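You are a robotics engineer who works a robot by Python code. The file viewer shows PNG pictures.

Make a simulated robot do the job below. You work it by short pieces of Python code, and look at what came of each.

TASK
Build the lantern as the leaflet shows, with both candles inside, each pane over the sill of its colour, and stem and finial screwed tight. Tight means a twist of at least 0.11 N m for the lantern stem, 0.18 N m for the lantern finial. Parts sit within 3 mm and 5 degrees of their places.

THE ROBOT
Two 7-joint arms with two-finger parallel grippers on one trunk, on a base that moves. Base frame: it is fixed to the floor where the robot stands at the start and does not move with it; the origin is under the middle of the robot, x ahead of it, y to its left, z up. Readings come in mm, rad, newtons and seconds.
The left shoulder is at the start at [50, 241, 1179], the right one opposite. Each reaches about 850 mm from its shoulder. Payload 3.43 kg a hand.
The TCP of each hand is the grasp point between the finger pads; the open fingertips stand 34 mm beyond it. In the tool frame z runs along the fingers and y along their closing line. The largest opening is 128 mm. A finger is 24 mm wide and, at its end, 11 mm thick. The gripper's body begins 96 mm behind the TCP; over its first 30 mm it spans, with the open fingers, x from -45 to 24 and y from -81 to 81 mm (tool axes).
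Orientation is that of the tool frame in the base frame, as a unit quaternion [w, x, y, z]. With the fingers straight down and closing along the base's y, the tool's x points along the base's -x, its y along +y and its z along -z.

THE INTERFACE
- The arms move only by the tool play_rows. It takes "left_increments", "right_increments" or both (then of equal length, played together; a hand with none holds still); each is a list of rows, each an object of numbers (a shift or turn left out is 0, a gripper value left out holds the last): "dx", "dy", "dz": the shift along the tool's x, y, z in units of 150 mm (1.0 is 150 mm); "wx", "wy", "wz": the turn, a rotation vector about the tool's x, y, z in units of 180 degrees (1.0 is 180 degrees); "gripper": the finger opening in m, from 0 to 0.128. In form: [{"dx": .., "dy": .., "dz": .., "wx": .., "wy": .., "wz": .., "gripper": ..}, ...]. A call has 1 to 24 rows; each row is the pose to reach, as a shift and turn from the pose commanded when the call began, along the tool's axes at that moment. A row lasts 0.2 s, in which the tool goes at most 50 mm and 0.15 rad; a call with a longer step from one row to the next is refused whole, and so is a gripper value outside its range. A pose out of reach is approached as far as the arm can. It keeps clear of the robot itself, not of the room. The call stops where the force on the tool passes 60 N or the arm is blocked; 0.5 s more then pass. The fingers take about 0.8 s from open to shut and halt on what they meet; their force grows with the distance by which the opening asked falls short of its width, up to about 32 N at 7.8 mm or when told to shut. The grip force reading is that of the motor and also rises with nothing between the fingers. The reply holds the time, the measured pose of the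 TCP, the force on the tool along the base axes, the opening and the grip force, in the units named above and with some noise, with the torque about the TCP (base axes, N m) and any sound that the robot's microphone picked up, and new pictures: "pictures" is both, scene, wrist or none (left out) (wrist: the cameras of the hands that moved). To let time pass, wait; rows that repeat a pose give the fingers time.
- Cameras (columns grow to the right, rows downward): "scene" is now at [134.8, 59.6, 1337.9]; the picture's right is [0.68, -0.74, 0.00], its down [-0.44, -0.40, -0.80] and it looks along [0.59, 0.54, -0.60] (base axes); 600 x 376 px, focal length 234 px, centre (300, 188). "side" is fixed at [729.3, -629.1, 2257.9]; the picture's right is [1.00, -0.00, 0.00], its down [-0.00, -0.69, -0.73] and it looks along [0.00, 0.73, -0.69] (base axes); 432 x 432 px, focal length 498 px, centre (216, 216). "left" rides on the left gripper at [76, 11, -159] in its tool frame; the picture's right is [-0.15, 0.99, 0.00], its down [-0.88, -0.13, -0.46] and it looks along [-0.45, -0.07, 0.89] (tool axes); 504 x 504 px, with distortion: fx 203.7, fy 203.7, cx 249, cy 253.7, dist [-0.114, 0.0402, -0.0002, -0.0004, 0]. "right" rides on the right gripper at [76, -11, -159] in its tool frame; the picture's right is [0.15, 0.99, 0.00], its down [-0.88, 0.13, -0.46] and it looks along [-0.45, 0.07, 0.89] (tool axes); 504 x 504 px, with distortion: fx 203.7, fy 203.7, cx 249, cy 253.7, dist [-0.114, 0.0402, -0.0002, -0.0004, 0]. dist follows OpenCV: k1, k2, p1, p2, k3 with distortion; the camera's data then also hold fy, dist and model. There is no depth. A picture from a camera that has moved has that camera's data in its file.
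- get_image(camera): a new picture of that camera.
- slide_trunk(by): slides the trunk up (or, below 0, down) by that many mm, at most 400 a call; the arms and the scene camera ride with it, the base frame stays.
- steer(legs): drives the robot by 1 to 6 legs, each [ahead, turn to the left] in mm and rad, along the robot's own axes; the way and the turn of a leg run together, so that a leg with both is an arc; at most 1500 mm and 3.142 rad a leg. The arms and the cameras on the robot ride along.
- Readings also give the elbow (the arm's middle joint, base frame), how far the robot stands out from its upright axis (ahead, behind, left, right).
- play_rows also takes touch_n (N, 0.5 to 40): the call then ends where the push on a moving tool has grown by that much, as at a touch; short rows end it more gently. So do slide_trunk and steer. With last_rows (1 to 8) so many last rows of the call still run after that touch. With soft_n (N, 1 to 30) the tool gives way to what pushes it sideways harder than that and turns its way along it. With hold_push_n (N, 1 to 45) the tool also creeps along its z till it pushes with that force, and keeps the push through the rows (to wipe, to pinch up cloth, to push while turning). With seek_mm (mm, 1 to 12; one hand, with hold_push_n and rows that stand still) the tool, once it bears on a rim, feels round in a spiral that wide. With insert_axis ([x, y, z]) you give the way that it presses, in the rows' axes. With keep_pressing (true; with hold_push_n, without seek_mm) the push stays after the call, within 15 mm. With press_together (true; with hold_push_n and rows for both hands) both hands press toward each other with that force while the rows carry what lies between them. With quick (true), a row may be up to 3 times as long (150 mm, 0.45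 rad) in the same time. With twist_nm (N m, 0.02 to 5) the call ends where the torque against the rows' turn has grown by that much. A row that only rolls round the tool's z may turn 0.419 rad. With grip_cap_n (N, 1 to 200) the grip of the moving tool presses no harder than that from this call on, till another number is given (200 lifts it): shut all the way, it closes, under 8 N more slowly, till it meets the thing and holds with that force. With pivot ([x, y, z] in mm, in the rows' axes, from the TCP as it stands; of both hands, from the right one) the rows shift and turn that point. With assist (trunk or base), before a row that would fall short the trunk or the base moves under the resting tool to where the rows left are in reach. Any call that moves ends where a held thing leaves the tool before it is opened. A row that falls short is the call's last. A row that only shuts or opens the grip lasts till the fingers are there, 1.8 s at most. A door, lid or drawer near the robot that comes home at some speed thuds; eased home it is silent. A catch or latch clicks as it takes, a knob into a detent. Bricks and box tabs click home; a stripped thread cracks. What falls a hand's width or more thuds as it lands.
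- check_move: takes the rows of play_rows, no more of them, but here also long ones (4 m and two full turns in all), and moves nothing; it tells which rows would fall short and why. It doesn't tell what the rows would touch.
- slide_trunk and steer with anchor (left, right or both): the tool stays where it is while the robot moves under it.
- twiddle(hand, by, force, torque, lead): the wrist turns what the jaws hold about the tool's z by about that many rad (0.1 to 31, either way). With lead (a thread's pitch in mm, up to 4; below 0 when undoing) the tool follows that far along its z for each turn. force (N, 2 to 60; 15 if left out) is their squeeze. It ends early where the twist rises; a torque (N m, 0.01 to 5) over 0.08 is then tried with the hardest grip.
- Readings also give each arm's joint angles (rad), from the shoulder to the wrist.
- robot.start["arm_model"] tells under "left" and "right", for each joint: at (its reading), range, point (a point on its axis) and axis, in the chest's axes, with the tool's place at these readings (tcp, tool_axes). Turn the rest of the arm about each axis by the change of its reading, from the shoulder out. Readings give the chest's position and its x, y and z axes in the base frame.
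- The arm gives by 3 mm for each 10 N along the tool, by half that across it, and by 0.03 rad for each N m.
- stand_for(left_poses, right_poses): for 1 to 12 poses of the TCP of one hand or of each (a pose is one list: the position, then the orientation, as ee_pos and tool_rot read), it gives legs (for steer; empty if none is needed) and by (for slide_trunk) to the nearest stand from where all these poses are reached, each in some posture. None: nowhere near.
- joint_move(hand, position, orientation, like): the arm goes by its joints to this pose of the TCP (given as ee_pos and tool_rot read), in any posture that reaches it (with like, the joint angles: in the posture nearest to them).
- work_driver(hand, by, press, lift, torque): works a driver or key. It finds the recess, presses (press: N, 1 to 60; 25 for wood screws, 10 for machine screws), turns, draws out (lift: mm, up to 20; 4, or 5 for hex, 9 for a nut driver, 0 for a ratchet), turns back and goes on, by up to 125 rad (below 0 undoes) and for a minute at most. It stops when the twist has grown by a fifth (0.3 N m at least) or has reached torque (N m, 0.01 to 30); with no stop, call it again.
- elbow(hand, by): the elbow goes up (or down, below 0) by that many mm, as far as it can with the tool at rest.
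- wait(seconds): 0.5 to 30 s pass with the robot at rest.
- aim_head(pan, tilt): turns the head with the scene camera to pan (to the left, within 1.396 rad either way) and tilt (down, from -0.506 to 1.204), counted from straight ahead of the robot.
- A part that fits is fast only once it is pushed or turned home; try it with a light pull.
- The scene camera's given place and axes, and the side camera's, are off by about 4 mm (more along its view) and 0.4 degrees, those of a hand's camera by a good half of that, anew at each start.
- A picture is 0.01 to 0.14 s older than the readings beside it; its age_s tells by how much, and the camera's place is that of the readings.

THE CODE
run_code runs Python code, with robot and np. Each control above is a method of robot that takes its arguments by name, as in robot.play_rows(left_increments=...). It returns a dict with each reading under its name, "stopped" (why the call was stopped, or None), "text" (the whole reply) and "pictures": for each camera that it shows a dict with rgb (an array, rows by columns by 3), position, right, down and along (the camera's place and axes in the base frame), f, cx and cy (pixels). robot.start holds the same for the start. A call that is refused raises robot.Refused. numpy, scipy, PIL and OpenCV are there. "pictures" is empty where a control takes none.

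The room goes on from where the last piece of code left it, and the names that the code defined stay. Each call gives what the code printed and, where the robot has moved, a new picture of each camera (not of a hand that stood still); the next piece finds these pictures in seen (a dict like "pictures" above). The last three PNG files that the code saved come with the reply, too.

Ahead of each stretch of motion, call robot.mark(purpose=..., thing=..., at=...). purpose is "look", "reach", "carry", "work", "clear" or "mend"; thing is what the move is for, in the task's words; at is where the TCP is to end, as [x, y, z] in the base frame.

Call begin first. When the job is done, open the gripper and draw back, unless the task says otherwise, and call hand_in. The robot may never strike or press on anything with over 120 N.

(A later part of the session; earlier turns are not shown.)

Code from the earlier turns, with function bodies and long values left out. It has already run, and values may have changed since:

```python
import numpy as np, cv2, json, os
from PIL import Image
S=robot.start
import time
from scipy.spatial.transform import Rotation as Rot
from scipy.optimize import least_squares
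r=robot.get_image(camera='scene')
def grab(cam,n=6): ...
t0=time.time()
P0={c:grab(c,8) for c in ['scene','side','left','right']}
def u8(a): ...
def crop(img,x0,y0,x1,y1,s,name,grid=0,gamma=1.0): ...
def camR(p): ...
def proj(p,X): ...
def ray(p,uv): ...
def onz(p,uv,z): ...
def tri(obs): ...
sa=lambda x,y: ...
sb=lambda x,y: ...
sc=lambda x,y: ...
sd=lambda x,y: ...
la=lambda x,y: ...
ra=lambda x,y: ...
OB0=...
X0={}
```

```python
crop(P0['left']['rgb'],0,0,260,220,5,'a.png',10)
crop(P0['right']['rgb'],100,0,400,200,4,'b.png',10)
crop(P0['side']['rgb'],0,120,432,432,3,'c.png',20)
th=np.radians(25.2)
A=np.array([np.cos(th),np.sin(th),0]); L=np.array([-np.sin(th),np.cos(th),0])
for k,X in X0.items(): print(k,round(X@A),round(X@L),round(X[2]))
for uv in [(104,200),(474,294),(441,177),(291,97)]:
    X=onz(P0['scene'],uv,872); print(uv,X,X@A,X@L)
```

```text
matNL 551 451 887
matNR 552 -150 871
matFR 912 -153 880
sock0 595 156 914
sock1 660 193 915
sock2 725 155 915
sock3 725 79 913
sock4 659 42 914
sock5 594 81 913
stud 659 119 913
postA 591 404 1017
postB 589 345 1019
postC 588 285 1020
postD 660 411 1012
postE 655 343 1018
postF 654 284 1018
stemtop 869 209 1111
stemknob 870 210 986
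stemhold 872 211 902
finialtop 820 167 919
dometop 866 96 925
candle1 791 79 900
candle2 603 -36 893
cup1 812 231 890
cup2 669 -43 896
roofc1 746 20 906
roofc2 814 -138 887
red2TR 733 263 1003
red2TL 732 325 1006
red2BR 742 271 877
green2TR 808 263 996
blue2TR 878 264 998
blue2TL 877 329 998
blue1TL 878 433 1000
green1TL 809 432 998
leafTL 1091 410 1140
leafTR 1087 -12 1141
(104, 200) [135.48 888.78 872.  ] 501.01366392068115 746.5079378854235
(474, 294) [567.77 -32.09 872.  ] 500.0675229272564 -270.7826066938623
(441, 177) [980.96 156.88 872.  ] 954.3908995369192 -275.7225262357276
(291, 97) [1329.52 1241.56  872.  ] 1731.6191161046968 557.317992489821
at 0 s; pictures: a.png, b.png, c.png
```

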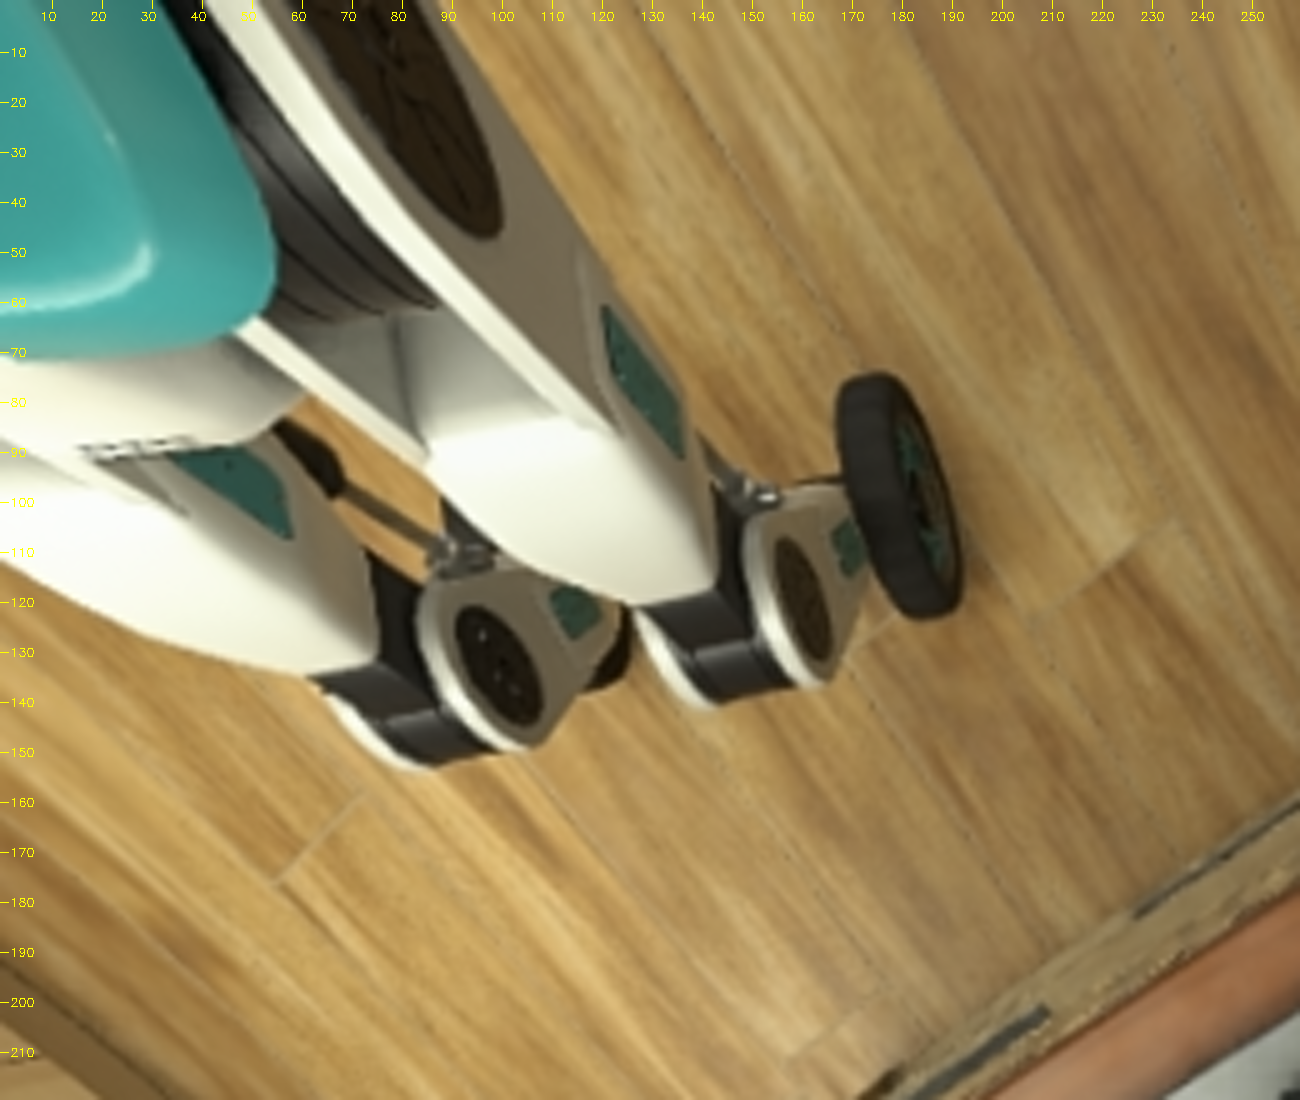

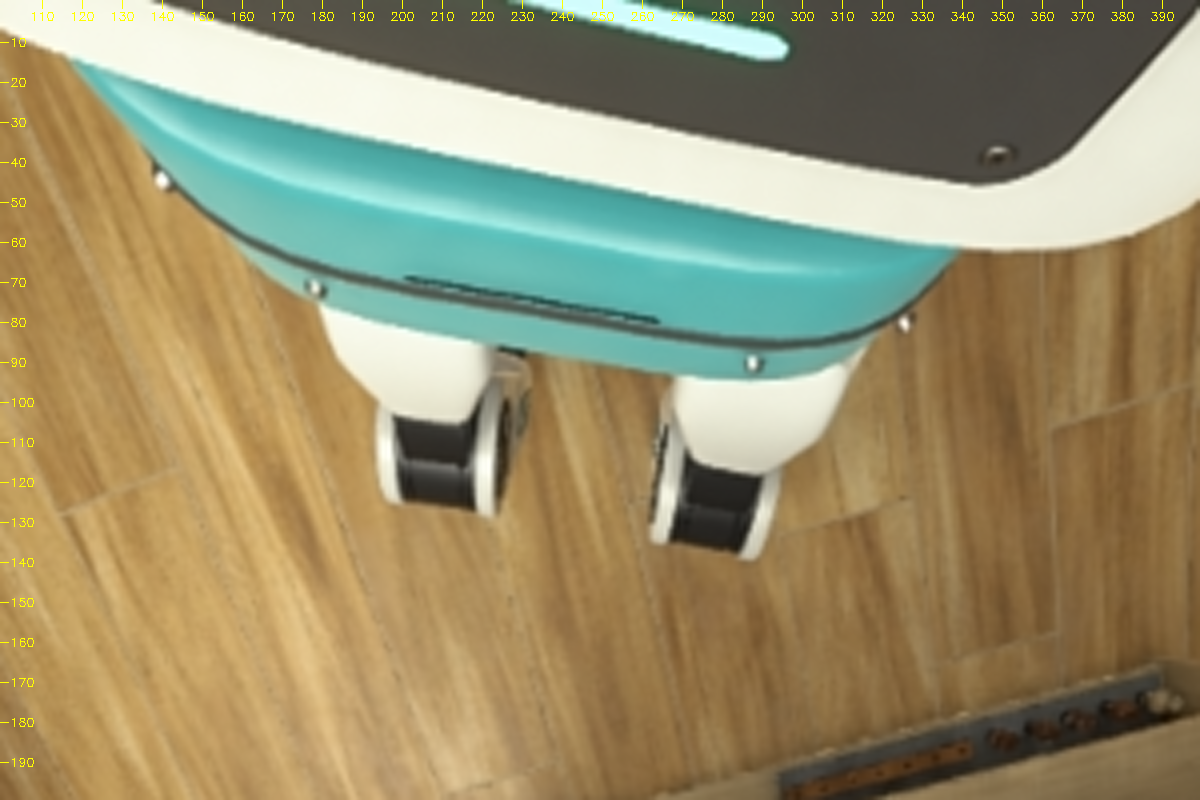

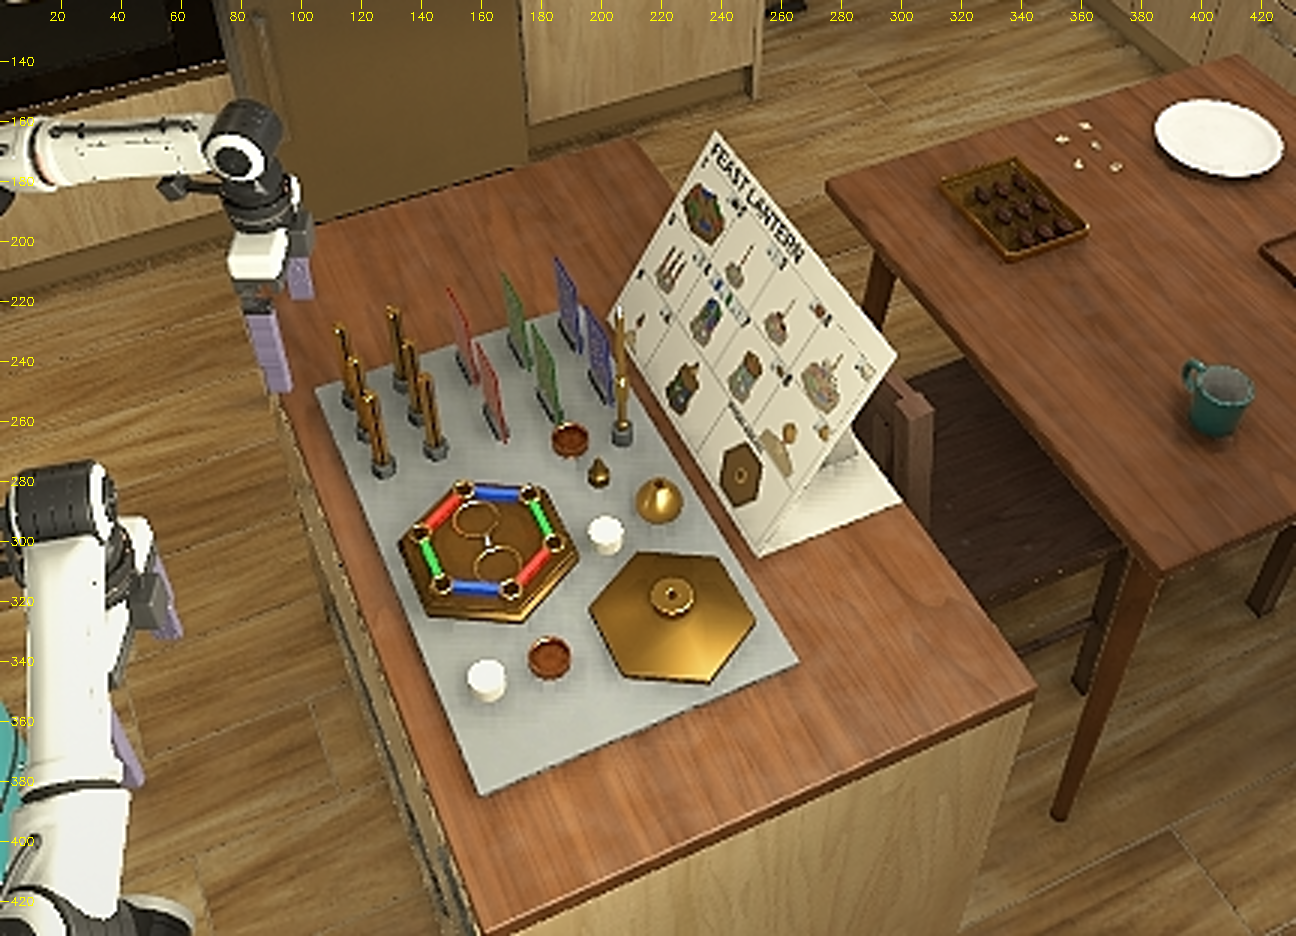

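```python
for a,b in [((142,141.5),(264,135)),((164,137),(289,139)),((85,153.5),(197,125)),((106,149.5),(222,128.5))]:
    print(tri([(P0['left'],np.array(a)),(P0['right'],np.array(b))]))
print(onz(P0['left'],(186,123),60),onz(P0['left'],(174,74),100))
# shelf edge
for uv in [(294,194),(390,167)]:
    for z in (100,200,300): X=onz(P0['right'],uv,z); print(z,X@A,X@L)
AM=S['arm_model']
def fk(h,q,full=False):
    m=AM[h]; R=np.eye(3); t=np.zeros(3); pts=[];axs=[]
    for i in range(7):
        p=np.array(m['point'][i]); a=np.array(m['axis'][i]); a=a/np.linalg.norm(a)
        pts.append(R@p+t); axs.append(R@a)
        Ri=Rot.from_rotvec(a*(q[i]-m['at'][i])).as_matrix()
        t=R@(p-Ri@p)+t; R=R@Ri
    P=R@np.array(m['tcp'])+t; Q=R@np.array(m['tool_axes']).T
    return (P,Q,np.array(pts),np.array(axs)) if full else (P,Q)
for h in ['left','right']:
    P,Q,pts,axs=fk(h,S[h+'_joint angles'],True); print(P+S['chest position'],S[h+'_ee_pos'])
    P,Q,pts,axs=fk(h,np.zeros(7),True); print(P,Q,pts,axs,sep='\n')
```

```text
(array([152.35,  85.1 , 416.08]), [array([-0.1, -0.9]), array([-0.3,  0.9])])
(array([153.36, 184.39, 428.84]), [array([-0.1, -1.4]), array([-0.4,  1.3])])
(array([ 150.5 , -183.94,  403.8 ]), [array([-0. , -0.5]), array([-0.1,  0.4])])
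(array([151.65, -83.61, 406.08]), [array([-0.1, -0.8]), array([-0.2,  0.8])])
[ 67.08 189.33  60.  ] [-141.54  196.44  100.  ]
100 510.1547434946014 129.33809405565415
200 486.21468900852176 113.64967177448271
300 462.27463452244217 97.96124949331123
100 507.81677651735754 712.0798492694789
200 484.06777923298125 648.7701345789077
300 460.318781948605 585.4604198883367
[ 343.35  493.28 1155.15] [344.8, 493.6, 1153.5]
[  50.    241.2  -845.84]
[[-1.  0.  0.]
 [ 0.  1. -0.]
 [-0. -0. -1.]]
[[  50.    176.8     0.  ]
 [  50.    241.2     0.  ]
 [  49.96  241.25  -92.97]
 [  70.05  241.22 -309.92]
 [  49.98  241.22 -405.92]
 [  49.92  241.2  -609.84]
 [  49.92  241.2  -664.84]]
[[ 0. -1.  0.]
 [ 1.  0.  0.]
 [-0.  0.  1.]
 [-0. -1.  0.]
 [-0.  0.  1.]
 [-0. -1.  0.]
 [-0.  0.  1.]]
[ 300.6    47.82 1166.02] [301.0, 48.5, 1165.8]
[  49.81 -241.18 -845.93]
[[-1. -0. -0.]
 [-0.  1. -0.]
 [ 0. -0. -1.]]
[[  50.   -176.7     0.  ]
 [  50.   -241.1     0.  ]
 [  50.   -241.15  -92.97]
 [  70.   -241.19 -309.98]
 [  49.94 -241.09 -406.  ]
 [  49.89 -241.12 -609.93]
 [  49.81 -241.1  -664.93]]
[[ 0. -1.  0.]
 [-1.  0.  0.]
 [-0. -0. -1.]
 [ 0. -1. -0.]
 [-0. -0. -1.]
 [ 0. -1.  0.]
 [-0. -0. -1.]]
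at 0 s; pictures: none, as the robot has not moved
```

```python
Z=np.array([0,0,1.])
def W(a,l,z): return a*A+l*L+z*Z
def M(X): X=np.asarray(X); return np.stack([X@A,X@L,X[...,2]],-1)
def Rz(d): return Rot.from_euler('z',d,degrees=True).as_matrix()
R0=np.diag([-1.,1,-1])
def Rtool(yaw,pitch=0,roll=0):
    # yaw: deg in the mat frame (0: camera on the robot's side); pitch about tool y; roll about tool x
    return Rz(np.degrees(th)+yaw)@R0@Rot.from_euler('y',pitch,degrees=True).as_matrix()@Rot.from_euler('x',roll,degrees=True).as_matrix()
def quat(R): q=Rot.from_matrix(R).as_quat(); return [float(q[3]),float(q[0]),float(q[1]),float(q[2])]
def q2R(q): return Rot.from_quat([q[1],q[2],q[3],q[0]]).as_matrix()
def ik(h,P,R,q0,chest,Rc,w=0.02):
    rng=np.array(AM[h]['range']); Pl=Rc.T@(P-chest); Rl=Rc.T@R; mid=rng.mean(1); half=(rng[:,1]-rng[:,0])/2
    def f(q):
        p,Q=fk(h,q); return np.concatenate([(p-Pl)/10,Rot.from_matrix(Q@Rl.T).as_rotvec()*30,w*(q-q0),0.15*((q-mid)/half)**5])
    s=least_squares(f,np.clip(q0,rng[:,0]+1e-3,rng[:,1]-1e-3),bounds=(rng[:,0],rng[:,1]))
    return s.x,np.linalg.norm(s.fun[:3])*10,np.degrees(np.linalg.norm(s.fun[3:6])/30)
tests={'left':[('stem',870,210,1090,0),('stemup',870,210,1140,0),('stemin',659,119,1130,0),('cup1',812,231,915,0),('postA',590,405,1000,0),('postC',590,285,1160,0),('blue2',878,294,1150,-90),('blue2b',878,294,1150,90),('green',594,119,1180,-90),('greenb',594,119,1180,90),('red',626,175,1180,30),('red',626,175,1180,-150),('fin',659,119,1160,0)],
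'right':[('dome',866,96,915,0),('candle1',791,79,915,0),('roof',822,-45,930,0),('roofup',659,119,1200,0),('roofup',659,119,1200,60),('candle2',603,-36,915,0),('fin',820,167,915,0)]}
for a0,l0,zz in [(285,125,1180),(285,125,1225)]:
    print(a0,l0,zz)
    for h in tests:
        for n,a,l,z,y in tests[h]:
            q,e,er=ik(h,W(a,l,z),Rtool(y),np.array(S[h+'_joint angles']),W(a0,l0,zz),Rz(np.degrees(th)))
            print('  ',h,n,y,q,round(e,1),round(er,1))
r=robot.stand_for(left_poses=[list(W(a,l,z))+quat(Rtool(y)) for n,a,l,z,y in tests['left'][:12]],right_poses=[list(W(a,l,z))+quat(Rtool(y)) for n,a,l,z,y in tests['right']])
print(r)
```

```text
285 125 1180
   left stem 0 [-1.15  2.57  1.38  1.48  1.9  -1.44  0.89] 75.5 11.3
   left stemup 0 [-1.15  2.57  1.5   1.44  1.89 -1.56  0.88] 80.2 12.0
   left stemin 0 [-1.05  2.57  1.57  1.96  2.08 -1.48  1.41] 69.0 10.3
   left cup1 0 [-1.15  2.57  0.97  1.72  1.88 -1.04  0.98] 59.7 7.8
   left postA 0 [-0.4   2.07  0.49  2.38  1.92 -1.27  0.98] 0.0 0.0
   left postC 0 [-0.61  2.39  1.27  2.08  2.35 -1.6   1.23] 0.0 0.0
   left blue2 -90 [-1.15  2.57  1.5   1.27  1.85 -1.69 -0.86] 51.5 7.7
   left blue2b 90 [-1.15  2.57  1.5   1.27  1.85 -1.69  2.29] 51.5 7.7
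   left green -90 [-0.83  2.57  1.57  2.01  2.3  -1.49 -0.1 ] 65.8 9.9
   left greenb 90 [-0.79  2.57  1.53  2.    2.32 -1.47  3.  ] 66.0 9.9
   left red 30 [-0.88  2.57  1.57  1.91  2.24 -1.62  1.91] 36.0 5.4
   left red -150 [-0.88  2.57  1.57  1.91  2.24 -1.62 -1.23] 36.0 5.4
   left fin 0 [-0.98  2.57  1.57  1.92  2.14 -1.51  1.38] 71.6 10.8
   right dome 0 [ 1.58  0.03 -1.71  0.85 -1.48  1.47 -2.33] 0.0 0.0
   right candle1 0 [ 1.63  0.26 -1.75  1.38 -1.48  1.42 -2.04] 0.0 0.0
   right roof 0 [ 1.66  0.53 -1.75  1.4  -1.47  1.45 -2.29] 0.0 0.0
   right roofup 0 [ 2.39  0.2  -1.77  1.49 -0.77  1.64 -1.91] 0.0 0.0
   right roofup 60 [ 2.21  0.21 -1.53  1.49 -0.95  1.78 -2.83] 0.0 0.0
   right candle2 0 [ 1.66  0.82 -1.78  2.32 -1.62  1.43 -1.65] 0.0 0.0
   right fin 0 [ 1.58 -0.07 -1.71  0.94 -1.48  1.47 -2.14] 0.0 0.0
285 125 1225
   left stem 0 [-1.15  2.57  1.27  1.52  1.91 -1.34  0.89] 75.0 11.0
   left stemup 0 [-1.15  2.57  1.39  1.48  1.9  -1.46  0.89] 75.8 11.3
   left stemin 0 [-1.15  2.57  1.56  2.01  1.97 -1.45  1.44] 66.2 9.9
   left cup1 0 [-1.15  2.57  0.86  1.76  1.85 -0.91  0.99] 74.4 9.0
   left postA 0 [-0.52  2.09  0.43  2.4   1.78 -1.15  1.03] 0.0 0.0
   left postC 0 [-0.66  2.38  1.22  2.18  2.27 -1.49  1.27] 0.0 0.0
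   left blue2 -90 [-1.15  2.57  1.38  1.3   1.89 -1.58 -0.86] 45.4 6.8
   left blue2b 90 [-1.15  2.57  1.38  1.3   1.89 -1.58  2.29] 45.5 6.8
   left green -90 [-0.94  2.57  1.57  2.09  2.2  -1.44 -0.05] 63.0 9.4
   left greenb 90 [-0.86  2.57  1.48  2.07  2.25 -1.4   3.  ] 63.9 9.7
   left red 30 [-0.99  2.57  1.57  1.99  2.15 -1.57  1.96] 31.6 4.8
   left red -150 [-0.99  2.57  1.57  1.99  2.15 -1.57 -1.18] 31.6 4.7
   left fin 0 [-1.08  2.57  1.57  1.98  2.04 -1.47  1.42] 67.9 10.2
   right dome 0 [ 1.48  0.02 -1.68  0.81 -1.56  1.42 -2.35] 0.0 0.0
   right candle1 0 [ 1.52  0.25 -1.74  1.35 -1.58  1.39 -2.04] 0.0 0.0
   right roof 0 [ 1.55  0.53 -1.72  1.38 -1.56  1.4  -2.29] 0.0 0.0
   right roofup 0 [ 2.3   0.23 -1.75  1.61 -0.86  1.56 -1.83] 0.0 0.0
   right roofup 60 [ 2.12  0.24 -1.53  1.61 -1.03  1.71 -2.77] 0.0 0.0
   right candle2 0 [ 1.49  0.82 -1.78  2.29 -1.79  1.41 -1.65] 0.0 0.0
   right fin 0 [ 1.48 -0.08 -1.68  0.9  -1.58  1.43 -2.15] 0.0 0.0
{'stopped': None, 'text': 'legs: None\nby: None', 'legs': None, 'by': None, 'pictures': {}}
at 0 s; pictures: scene, side
```

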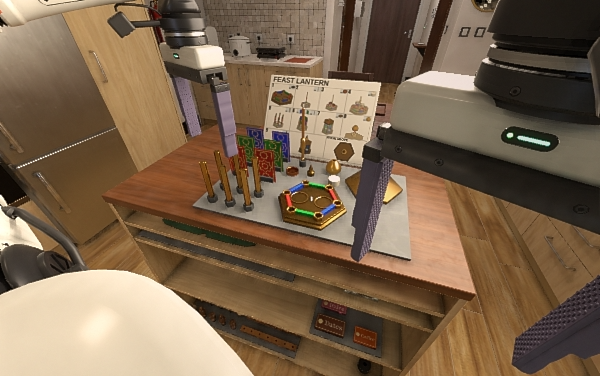

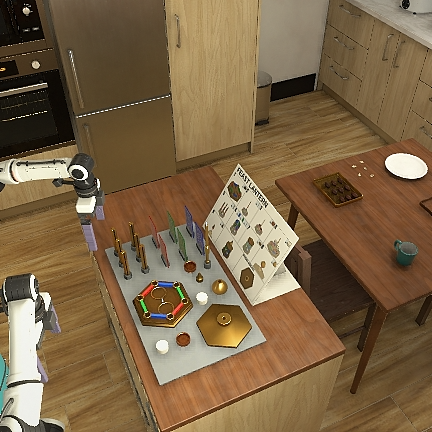

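```python
qn=np.array([1.6,0.4,-1.7,1.4,1.6,-1.45,0.9])
for a0,l0,zz in [(285,125,1180),(285,125,1225)]:
    print(a0,l0,zz)
    for n,a,l,z,y in tests['left']:
        q,e,er=ik('left',W(a,l,z),Rtool(y),qn,W(a0,l0,zz),Rz(np.degrees(th)))
        print('  ',n,y,q,round(e,1),round(er,1))
def sf(ls,rs):
    kw={}
    if ls: kw['left_poses']=[list(W(a,l,z))+quat(Rtool(y)) for n,a,l,z,y in ls]
    if rs: kw['right_poses']=[list(W(a,l,z))+quat(Rtool(y)) for n,a,l,z,y in rs]
    return robot.stand_for(**kw)['text']
tl=tests['left'];tr=tests['right']
print(sf(tl[:1],[])); print(sf(tl[:4],[])); print(sf(tl[:8],[])); print(sf([],tr[:4])); print(sf(tl[:4],tr[:4]))
```

```text
285 125 1180
   stem 0 [ 1.94  0.11 -1.84  0.81  1.99 -1.67  0.67] 0.0 0.0
   stemup 0 [ 2.02  0.04 -1.87  0.65  2.06 -1.76  0.59] 0.0 0.0
   stemin 0 [ 2.18  0.21 -1.68  1.63  2.17 -1.57  1.39] 0.0 0.0
   cup1 0 [ 1.62  0.39 -1.75  1.38  1.65 -1.43  0.98] 0.0 0.0
   postA 0 [ 1.99  1.3  -1.79  2.38  1.78 -1.62  1.08] 0.0 0.0
   postC 0 [ 2.39  0.77 -1.7   2.08  2.3  -1.68  1.31] 0.0 0.0
   blue2 -90 [ 2.05  0.21 -1.92  0.72  2.06 -1.77 -1.1 ] 0.0 0.0
   blue2b 90 [ 2.06  0.21 -1.94  0.72  2.07 -1.77  2.04] 0.0 0.0
   green -90 [ 2.29  0.23 -1.55  1.72  2.29 -1.64 -0.05] 0.0 0.0
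   greenb 90 [ 2.57  0.19 -1.86  1.72  2.54 -1.45  2.88] 0.0 0.0
   red 30 [ 2.33  0.38 -1.66  1.76  2.3  -1.64  1.89] 0.0 0.0
   red -150 [ 2.31  0.39 -1.64  1.75  2.28 -1.66 -1.24] 0.0 0.0
   fin 0 [ 2.24  0.2  -1.67  1.56  2.23 -1.62  1.35] 0.0 0.0
285 125 1225
   stem 0 [ 1.86  0.15 -1.81  0.9   1.91 -1.6   0.72] 0.0 0.0
   stemup 0 [ 1.95  0.1  -1.84  0.8   2.   -1.68  0.67] 0.0 0.0
   stemin 0 [ 2.09  0.22 -1.69  1.71  2.08 -1.51  1.44] 0.0 0.0
   cup1 0 [ 1.51  0.38 -1.72  1.35  1.55 -1.39  0.97] 0.0 0.0
   postA 0 [ 1.76  1.31 -1.73  2.4   1.62 -1.55  1.08] 0.0 0.0
   postC 0 [ 2.29  0.8  -1.72  2.18  2.2  -1.6   1.36] 0.0 0.0
   blue2 -90 [ 1.99  0.28 -1.88  0.86  2.   -1.69 -1.02] 0.0 0.0
   blue2b 90 [ 1.99  0.27 -1.9   0.86  2.01 -1.68  2.11] 0.0 0.0
   green -90 [ 2.21  0.24 -1.57  1.82  2.21 -1.56  0.01] 0.0 0.0
   greenb 90 [ 2.56  0.17 -1.94  1.82  2.52 -1.3   2.89] 0.0 0.0
   red 30 [ 2.25  0.4  -1.67  1.86  2.21 -1.56  1.94] 0.0 0.0
   red -150 [ 2.22  0.4  -1.65  1.86  2.19 -1.58 -1.18] 0.0 0.0
   fin 0 [ 2.15  0.21 -1.68  1.66  2.14 -1.55  1.41] 0.0 0.0
legs: [[0.0, 0.785], [212.1, 0.0], [0.0, -1.047]]
by: 0.0
legs: [[0.0, 0.785], [212.1, 0.0], [0.0, -1.309]]
by: 0.0
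legs: [[0.0, 0.785], [212.1, 0.0], [0.0, -1.309]]
by: 0.0
legs: [[0.0, 1.326], [309.2, 0.0], [0.0, -0.279]]
by: 0.0
legs: None
by: None
at 0 s; pictures: scene, side
```

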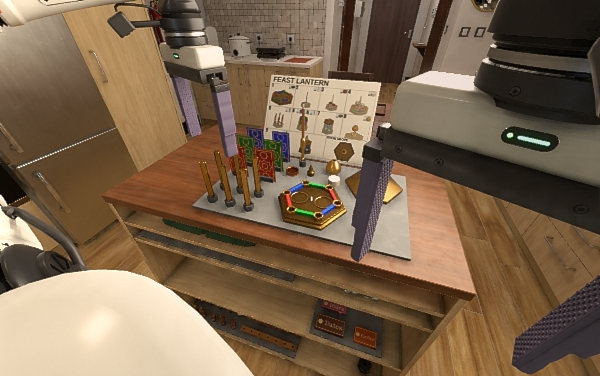

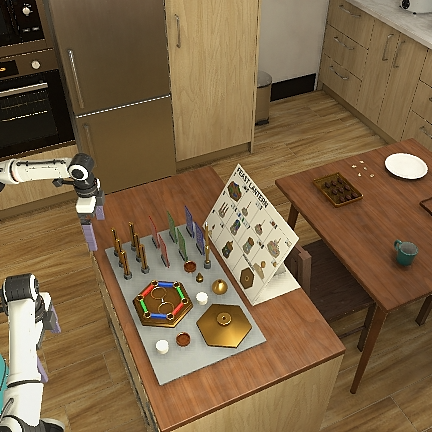

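```python
def sf2(ls,rs):
    kw={}
    if ls: kw['left_poses']=[list(W(a,l,z))+quat(Rtool(y)) for a,l,z,y in ls]
    if rs: kw['right_poses']=[list(W(a,l,z))+quat(Rtool(y)) for a,l,z,y in rs]
    r=robot.stand_for(**kw)
    if r['legs'] is None: return None
    x=np.zeros(3);h=0
    for d,t in r['legs']:
        x+=d*np.array([np.cos(h),np.sin(h),0]); h+=t
    return M(x)[:2],round(np.degrees(h-th),1),r['by']
for a in [780,810,840,870,900,930,960]:
    print(a,sf2([(a,360,1000,0)],[(a,-120,1000,0)]),sf2([(a,210,1000,0)],[]))
```

```text
780 (array([199.59,  71.77]), np.float64(-10.2), 0.0) (array([167.65,   4.05]), np.float64(-25.2), 0.0)
810 None (array([199.59,  71.77]), np.float64(-25.2), 0.0)
840 None (array([167.65,   4.05]), np.float64(-40.2), 0.0)
870 None (array([199.59,  71.77]), np.float64(-40.2), 0.0)
900 None (array([199.59,  71.77]), np.float64(-55.2), 0.0)
930 None (array([199.59,  71.77]), np.float64(-55.2), 0.0)
960 None (array([199.59,  71.77]), np.float64(-55.2), 0.0)
at 0 s; pictures: scene, side
```

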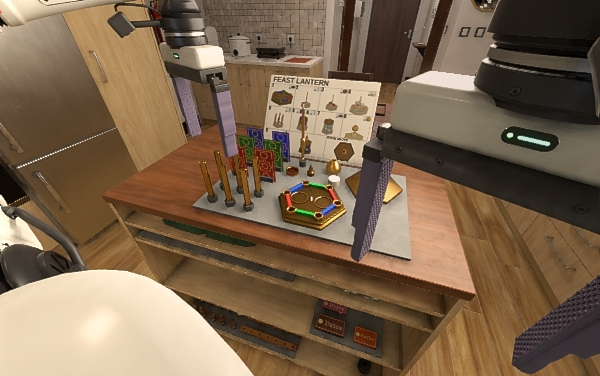

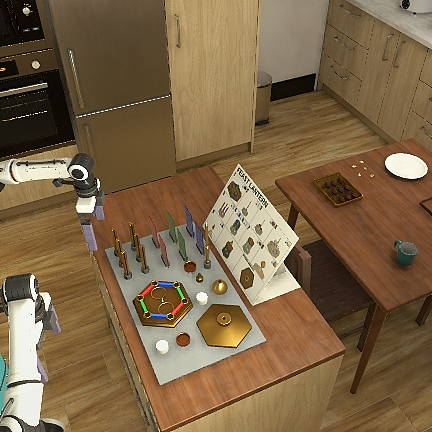

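```python
TL=[('stem',870,210,1090,0),('stemup',870,210,1140,0),('stemin',659,119,1130,0),('cup1',812,231,915,0),('candle1',791,79,915,0),('postA',590,405,1000,0),('postC',590,285,1160,0),('postC',590,285,1000,0),('blue2',878,294,1150,-90),('blue1',878,402,1150,-90),('green',594,119,1180,-90),('green',594,119,1030,-90),('red',626,175,1180,-150),('red',626,175,1030,-30),('fin',659,119,1160,0),('dome',866,96,915,0),('roof',822,-45,930,0),('roof',822,-45,1100,0),('roofup',659,119,1200,0),('cup2',669,-43,915,0),('candle2',603,-36,915,0)]
TR=[('candle2',603,-36,915,0),('cup2',669,-43,915,0),('seat',659,87,940,0),('seat',659,87,1000,0),('roof',822,-45,930,0)]
for x0,y0,hd,zz in [(150,150,0,1180),(150,150,0,1225)]:
    print(x0,y0,hd,zz)
    for h,T,qq in (('left',TL,qn),('right',TR,np.array(S['right_joint angles']))):
      for n,a,l,z,y in T:
        q,e,er=ik(h,W(a,l,z),Rtool(y),qq,np.array([x0,y0,zz]),Rz(hd))
        print('  ',h,n,y,q,round(e,1),round(er,1))
print(sf2([t[1:] for t in TL if t[0] in ('stem','stemup','stemin','postC','blue1','dome','roof','roofup','green')][:12],[t[1:] for t in TR[:3]]))
```

```text
150 150 0 1180
   left stem 0 [ 2.06  0.81 -1.96  1.07  1.87 -1.71  0.65] 0.0 0.0
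   left stemup 0 [ 2.16  0.74 -2.03  0.95  1.94 -1.78  0.59] 0.0 0.0
   left stemin 0 [ 2.33  0.88 -1.91  1.88  2.09 -1.69  1.39] 0.0 0.0
   left cup1 0 [ 1.6   1.11 -1.7   1.53  1.59 -1.47  0.87] 0.0 0.0
   left candle1 0 [ 1.62  0.74 -1.74  1.45  1.62 -1.44  1.14] 0.0 0.0
   left postA 0 [ 1.09  2.16 -1.06  2.31  1.83 -1.47  0.64] 0.0 0.0
   left postC 0 [ 2.97  1.36 -2.25  2.15  2.19 -2.01  1.28] 7.5 0.0
   left postC 0 [ 0.45  1.93 -0.36  2.43  1.87 -1.4   1.13] 0.0 0.0
   left blue2 -90 [ 2.21  0.84 -2.07  0.87  1.89 -1.83 -1.16] 0.0 0.0
   left blue1 -90 [ 2.24  0.96 -2.09  0.72  1.78 -1.88 -1.43] 0.0 0.0
   left green -90 [ 2.47  0.86 -1.82  1.96  2.27 -1.76 -0.04] 0.0 0.0
   left green -90 [ 2.07  0.98 -1.81  2.24  1.9  -1.55  0.1 ] 0.0 0.0
   left red -150 [ 2.53  1.01 -1.92  1.94  2.21 -1.84 -1.25] 0.0 0.0
   left red -30 [ 2.1   1.18 -1.84  2.22  1.86 -1.63  0.94] 0.0 0.0
   left fin 0 [ 2.4   0.85 -1.92  1.81  2.15 -1.73  1.36] 0.0 0.0
   left dome 0 [ 1.59  0.63 -1.71  1.05  1.65 -1.46  0.86] 0.0 0.0
   left roof 0 [ 1.61  0.28 -1.72  0.88  1.69 -1.49  1.03] 0.0 0.0
   left roof 0 [ 1.94  0.17 -1.87  0.66  1.97 -1.72  0.9 ] 0.0 0.0
   left roofup 0 [ 2.48  0.8  -1.95  1.71  2.22 -1.79  1.31] 0.0 0.0
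   left cup2 0 [ 1.64  0.45 -1.76  1.62  1.63 -1.41  1.6 ] 0.0 0.0
   left candle2 0 [ 1.66  0.46 -1.77  1.85  1.61 -1.4   1.82] 0.0 0.0
   right candle2 0 [ 1.63 -0.01 -1.73  1.47 -1.49  1.42 -2.12] 0.0 0.0
   right cup2 0 [ 1.58 -0.14 -1.69  1.09 -1.51  1.47 -2.35] 0.0 0.0
   right seat 0 [ 1.56 -0.4  -1.57  0.98 -1.58  1.53 -2.2 ] 12.9 1.9
   right seat 0 [ 1.73 -0.4  -1.57  0.97 -1.42  1.57 -2.21] 13.6 2.0
   right roof 0 [ 1.54 -0.4  -1.57  0.41 -1.6   1.41 -2.77] 53.6 7.9
150 150 0 1225
   left stem 0 [ 1.95  0.86 -1.9   1.14  1.81 -1.64  0.69] 0.0 0.0
   left stemup 0 [ 2.07  0.81 -1.97  1.06  1.88 -1.72  0.64] 0.0 0.0
   left stemin 0 [ 2.21  0.93 -1.88  1.96  2.   -1.63  1.43] 0.0 0.0
   left cup1 0 [ 1.45  1.09 -1.63  1.51  1.52 -1.4   0.86] 0.0 0.0
   left candle1 0 [ 1.49  0.73 -1.69  1.42  1.54 -1.4   1.14] 0.0 0.0
   left postA 0 [ 1.13  2.12 -1.25  2.33  1.69 -1.37  0.67] 0.0 0.0
   left postC 0 [ 2.84  1.49 -2.18  2.26  2.08 -2.01  1.29] 0.2 0.0
   left postC 0 [ 0.66  1.77 -0.69  2.45  1.66 -1.44  1.19] 0.0 0.0
   left blue2 -90 [ 2.12  0.93 -2.    1.    1.83 -1.76 -1.11] 0.0 0.0
   left blue1 -90 [ 2.16  1.05 -2.02  0.87  1.74 -1.81 -1.36] 0.0 0.0
   left green -90 [ 2.37  0.91 -1.82  2.07  2.18 -1.69  0.01] 0.0 0.0
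   left green -90 [ 1.91  0.99 -1.79  2.28  1.75 -1.5   0.13] 0.0 0.0
   left red -150 [ 2.43  1.08 -1.9   2.05  2.12 -1.78 -1.21] 0.0 0.0
   left red -30 [ 1.91  1.21 -1.8   2.26  1.72 -1.57  0.96] 0.0 0.0
   left fin 0 [ 2.29  0.9  -1.9   1.91  2.06 -1.67  1.4 ] 0.0 0.0
   left dome 0 [ 1.48  0.62 -1.66  1.02  1.58 -1.41  0.85] 0.0 0.0
   left roof 0 [ 1.51  0.27 -1.68  0.85  1.61 -1.44  1.02] 0.0 0.0
   left roof 0 [ 1.86  0.23 -1.83  0.78  1.91 -1.64  0.96] 0.0 0.0
   left roofup 0 [ 2.39  0.85 -1.92  1.82  2.14 -1.73  1.36] 0.0 0.0
   left cup2 0 [ 1.52  0.45 -1.74  1.6   1.52 -1.39  1.6 ] 0.0 0.0
   left candle2 0 [ 1.53  0.45 -1.76  1.83  1.48 -1.38  1.82] 0.0 0.0
   right candle2 0 [ 1.51 -0.01 -1.74  1.44 -1.61  1.4  -2.12] 0.0 0.0
   right cup2 0 [ 1.47 -0.15 -1.69  1.06 -1.61  1.43 -2.36] 0.0 0.0
   right seat 0 [ 1.43 -0.4  -1.57  0.97 -1.71  1.51 -2.21] 13.4 2.0
   right seat 0 [ 1.6  -0.4  -1.57  0.98 -1.54  1.54 -2.2 ] 12.9 1.9
   right roof 0 [ 1.46 -0.4  -1.57  0.4  -1.66  1.35 -2.78] 55.3 8.1
None
at 0 s; pictures: scene, side
```

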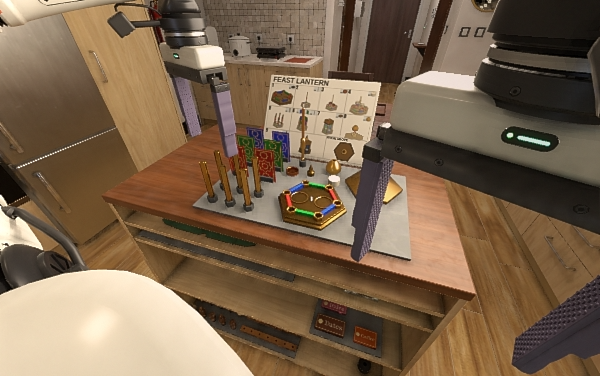

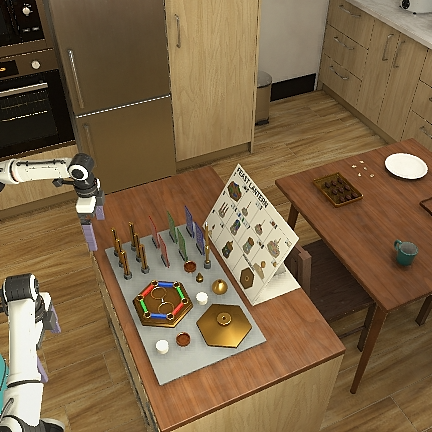

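```python
st=W(212,125,0); hd=th-np.radians(18)
d=np.hypot(st[0],st[1]); ang=np.arctan2(st[1],st[0]); print(st,d,ang,hd)
for n,a,l,z,y in TL:
    q,e,er=ik('left',W(a,l,z),Rtool(y),qn,np.array([st[0],st[1],1225]),Rz(np.degrees(hd)))
    print('  ',n,y,q,round(e,1),round(er,1))
robot.mark(purpose='reach',thing='lantern stem',at=[float(v) for v in W(870,210,1090)])
r=robot.steer(legs=[[0,float(ang)],[float(d),0],[0,float(hd-ang)]]); print(r['text'])
r=robot.slide_trunk(by=45); print(r['text'])
```

```text
[138.6  203.37   0.  ] 246.10770000144248 0.9725771166830012 0.12566370614359174
   stem 0 [ 1.88  0.53 -1.86  0.95  1.86 -1.62  0.71] 0.0 0.0
   stemup 0 [ 1.98  0.47 -1.91  0.86  1.94 -1.7   0.66] 0.0 0.0
   stemin 0 [ 2.12  0.58 -1.82  1.77  2.03 -1.55  1.44] 0.0 0.0
   cup1 0 [ 1.49  0.77 -1.68  1.38  1.54 -1.4   0.94] 0.0 0.0
   candle1 0 [ 1.5   0.37 -1.7   1.17  1.57 -1.4   1.12] 0.0 0.0
   postA 0 [ 0.71  1.8  -0.76  2.38  1.67 -1.43  0.96] 0.0 0.0
   postC 0 [ 2.4   1.15 -1.86  2.2   2.12 -1.76  1.37] 0.0 0.0
   postC 0 [ 1.78  1.26 -1.75  2.39  1.63 -1.54  1.44] 0.0 0.0
   blue2 -90 [ 2.03  0.63 -1.95  0.88  1.91 -1.73 -1.05] 0.0 0.0
   blue1 -90 [ 2.06  0.81 -1.98  0.86  1.85 -1.76 -1.25] 0.0 0.0
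   green -90 [ 2.26  0.58 -1.74  1.89  2.18 -1.6   0.01] 0.0 0.0
   green -90 [ 1.88  0.62 -1.77  2.08  1.79 -1.43  0.17] 0.0 0.0
   red -150 [ 2.3   0.74 -1.82  1.91  2.15 -1.65 -1.18] 0.0 0.0
   red -30 [ 1.89  0.82 -1.79  2.1   1.76 -1.47  1.05] 0.0 0.0
   fin 0 [ 2.19  0.57 -1.82  1.72  2.1  -1.59  1.41] 0.0 0.0
   dome 0 [ 1.47  0.21 -1.64  0.67  1.58 -1.44  0.77] 0.0 0.0
   roof 0 [ 1.46 -0.28 -1.51  0.14  1.46 -1.46  0.74] 7.7 1.2
   roof 0 [ 1.76 -0.28 -1.53  0.13  1.61 -1.72  0.74] 12.2 1.8
   roofup 0 [ 2.28  0.53 -1.84  1.64  2.17 -1.65  1.36] 0.0 0.0
   cup2 0 [ 1.51  0.09 -1.72  1.28  1.55 -1.4   1.51] 0.0 0.0
   candle2 0 [ 1.52  0.11 -1.75  1.53  1.53 -1.39  1.74] 0.0 0.0
t: 6.6
left_ee_pos: [407.7, 743.8, 1153.3]
left_tool_rot: [0.0, -0.071, 0.997, -0.001]
left_wrist_force: [-0.5, 0.9, 0.0]
left_ft_torque: [-0.05, 0.01, 0.0]
left_grip_width: 128.3
left_gripper_force: 0.0
left_joint angles: [0.136, 2.072, 0.084, 1.663, 2.094, -1.735, 0.122]
left_elbow: [114.2, 722.9, 1332.5]
right_ee_pos: [428.0, 296.0, 1164.8]
right_tool_rot: [0.0, -0.072, 0.997, 0.0]
right_wrist_force: [0.0, -1.2, -0.2]
right_ft_torque: [-0.05, -0.03, 0.02]
right_grip_width: 127.9
right_gripper_force: 0.0
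right_joint angles: [1.908, 0.017, -1.164, 1.653, -1.176, 1.929, -1.365]
right_elbow: [505.0, 29.7, 1285.5]
trunk travel left (down, up): [-350.0, 51.0]
robot x, y, heading: [135.5, 206.2, 0.148]
stands out: [403.0, 280.0, 576.0, 300.0]
chest position: [136.8, 206.2, 1177.7]
chest axes: [[0.9899, 0.1417, 0.0001], [-0.1417, 0.9899, -0.0002], [-0.0001, 0.0002, 1.0]]
head pan, tilt: [0.744, 0.642]
t: 7.8
left_ee_pos: [408.4, 742.5, 1198.3]
left_tool_rot: [0.0, -0.07, 0.998, -0.001]
left_wrist_force: [-0.2, -0.2, 0.5]
left_ft_torque: [0.01, -0.02, -0.02]
left_grip_width: 128.3
left_gripper_force: 0.0
left_joint angles: [0.136, 2.075, 0.084, 1.662, 2.096, -1.735, 0.122]
left_elbow: [112.8, 721.1, 1371.9]
right_ee_pos: [428.9, 296.2, 1210.1]
right_tool_rot: [0.0, -0.071, 0.997, 0.0]
right_wrist_force: [-0.4, -0.3, 0.2]
right_ft_torque: [-0.01, 0.0, -0.01]
right_grip_width: 127.9
right_gripper_force: 0.1
right_joint angles: [1.908, 0.017, -1.162, 1.651, -1.175, 1.93, -1.365]
right_elbow: [505.9, 28.7, 1331.4]
trunk travel left (down, up): [-395.0, 6.0]
robot x, y, heading: [135.5, 206.1, 0.148]
stands out: [403.0, 280.0, 576.0, 300.0]
chest position: [137.5, 205.4, 1222.6]
chest axes: [[0.99, 0.1412, -0.0001], [-0.1412, 0.99, -0.0001], [0.0001, 0.0001, 1.0]]
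head pan, tilt: [0.744, 0.642]
at 8 s; pictures: scene, right, left, side
```

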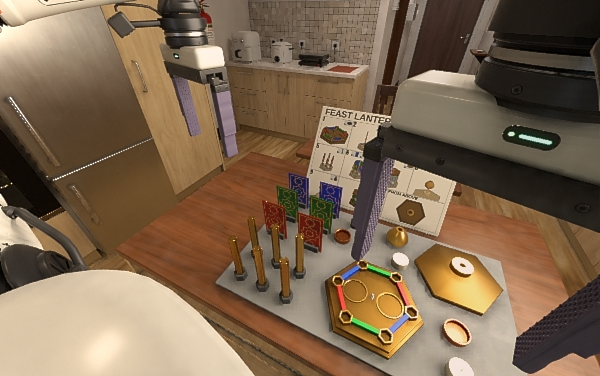

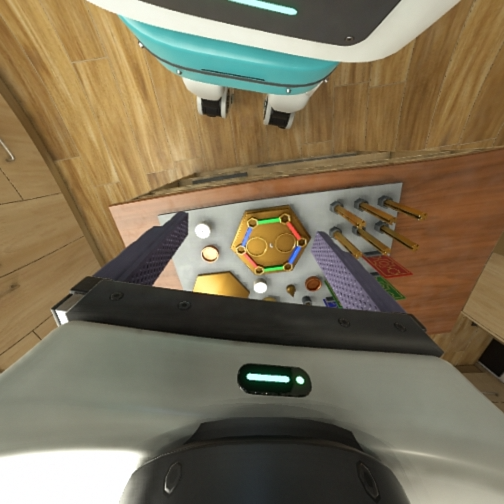

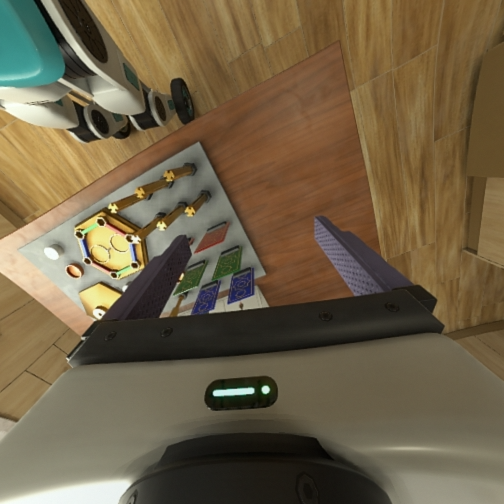

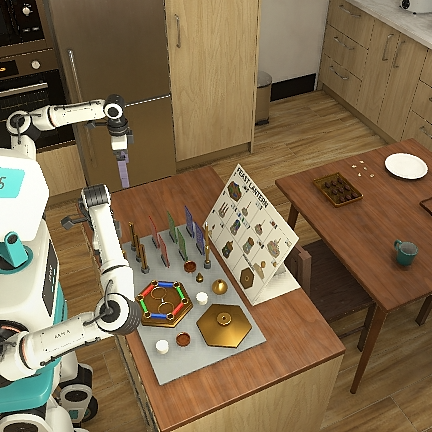

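```python
LAST=r
def grab(cam,n=5):
    ps=[robot.get_image(camera=cam)['pictures'][cam] for i in range(n)]
    p=dict(ps[-1]); p['rgb']=np.mean([q['rgb'].astype(np.float32) for q in ps],0); p['cam']=cam
    for k in ['position','right','down','along']:
        p[k]=np.mean([q[k] for q in ps],0)
    p['psd']=np.std([q['position'] for q in ps],0)
    return p
for c in P0: P0[c]['cam']=c
P1={c:grab(c,n) for c,n in [('scene',2),('left',6),('right',6)]}
for c in P1: print(c,P1[c]['position'],P1[c]['psd'],P1[c]['along'])
crop(P1['right']['rgb'],185,180,330,315,9,'a.png',5)
crop(P1['scene']['rgb'],310,215,510,376,6,'b.png',10)
crop(P1['left']['rgb'],30,135,270,325,5,'c.png',10)
```

```text
scene [ 262.2  284.7 1381.9] [0. 0. 0.] [ 0.51  0.62 -0.6 ]
left [ 329.5  744.5 1357.9] [0. 0. 0.] [ 0.46 -0.   -0.89]
right [ 353.6  274.2 1370.2] [0. 0. 0.] [ 0.44  0.13 -0.89]
at 8 s; pictures: a.png, b.png, c.png
```

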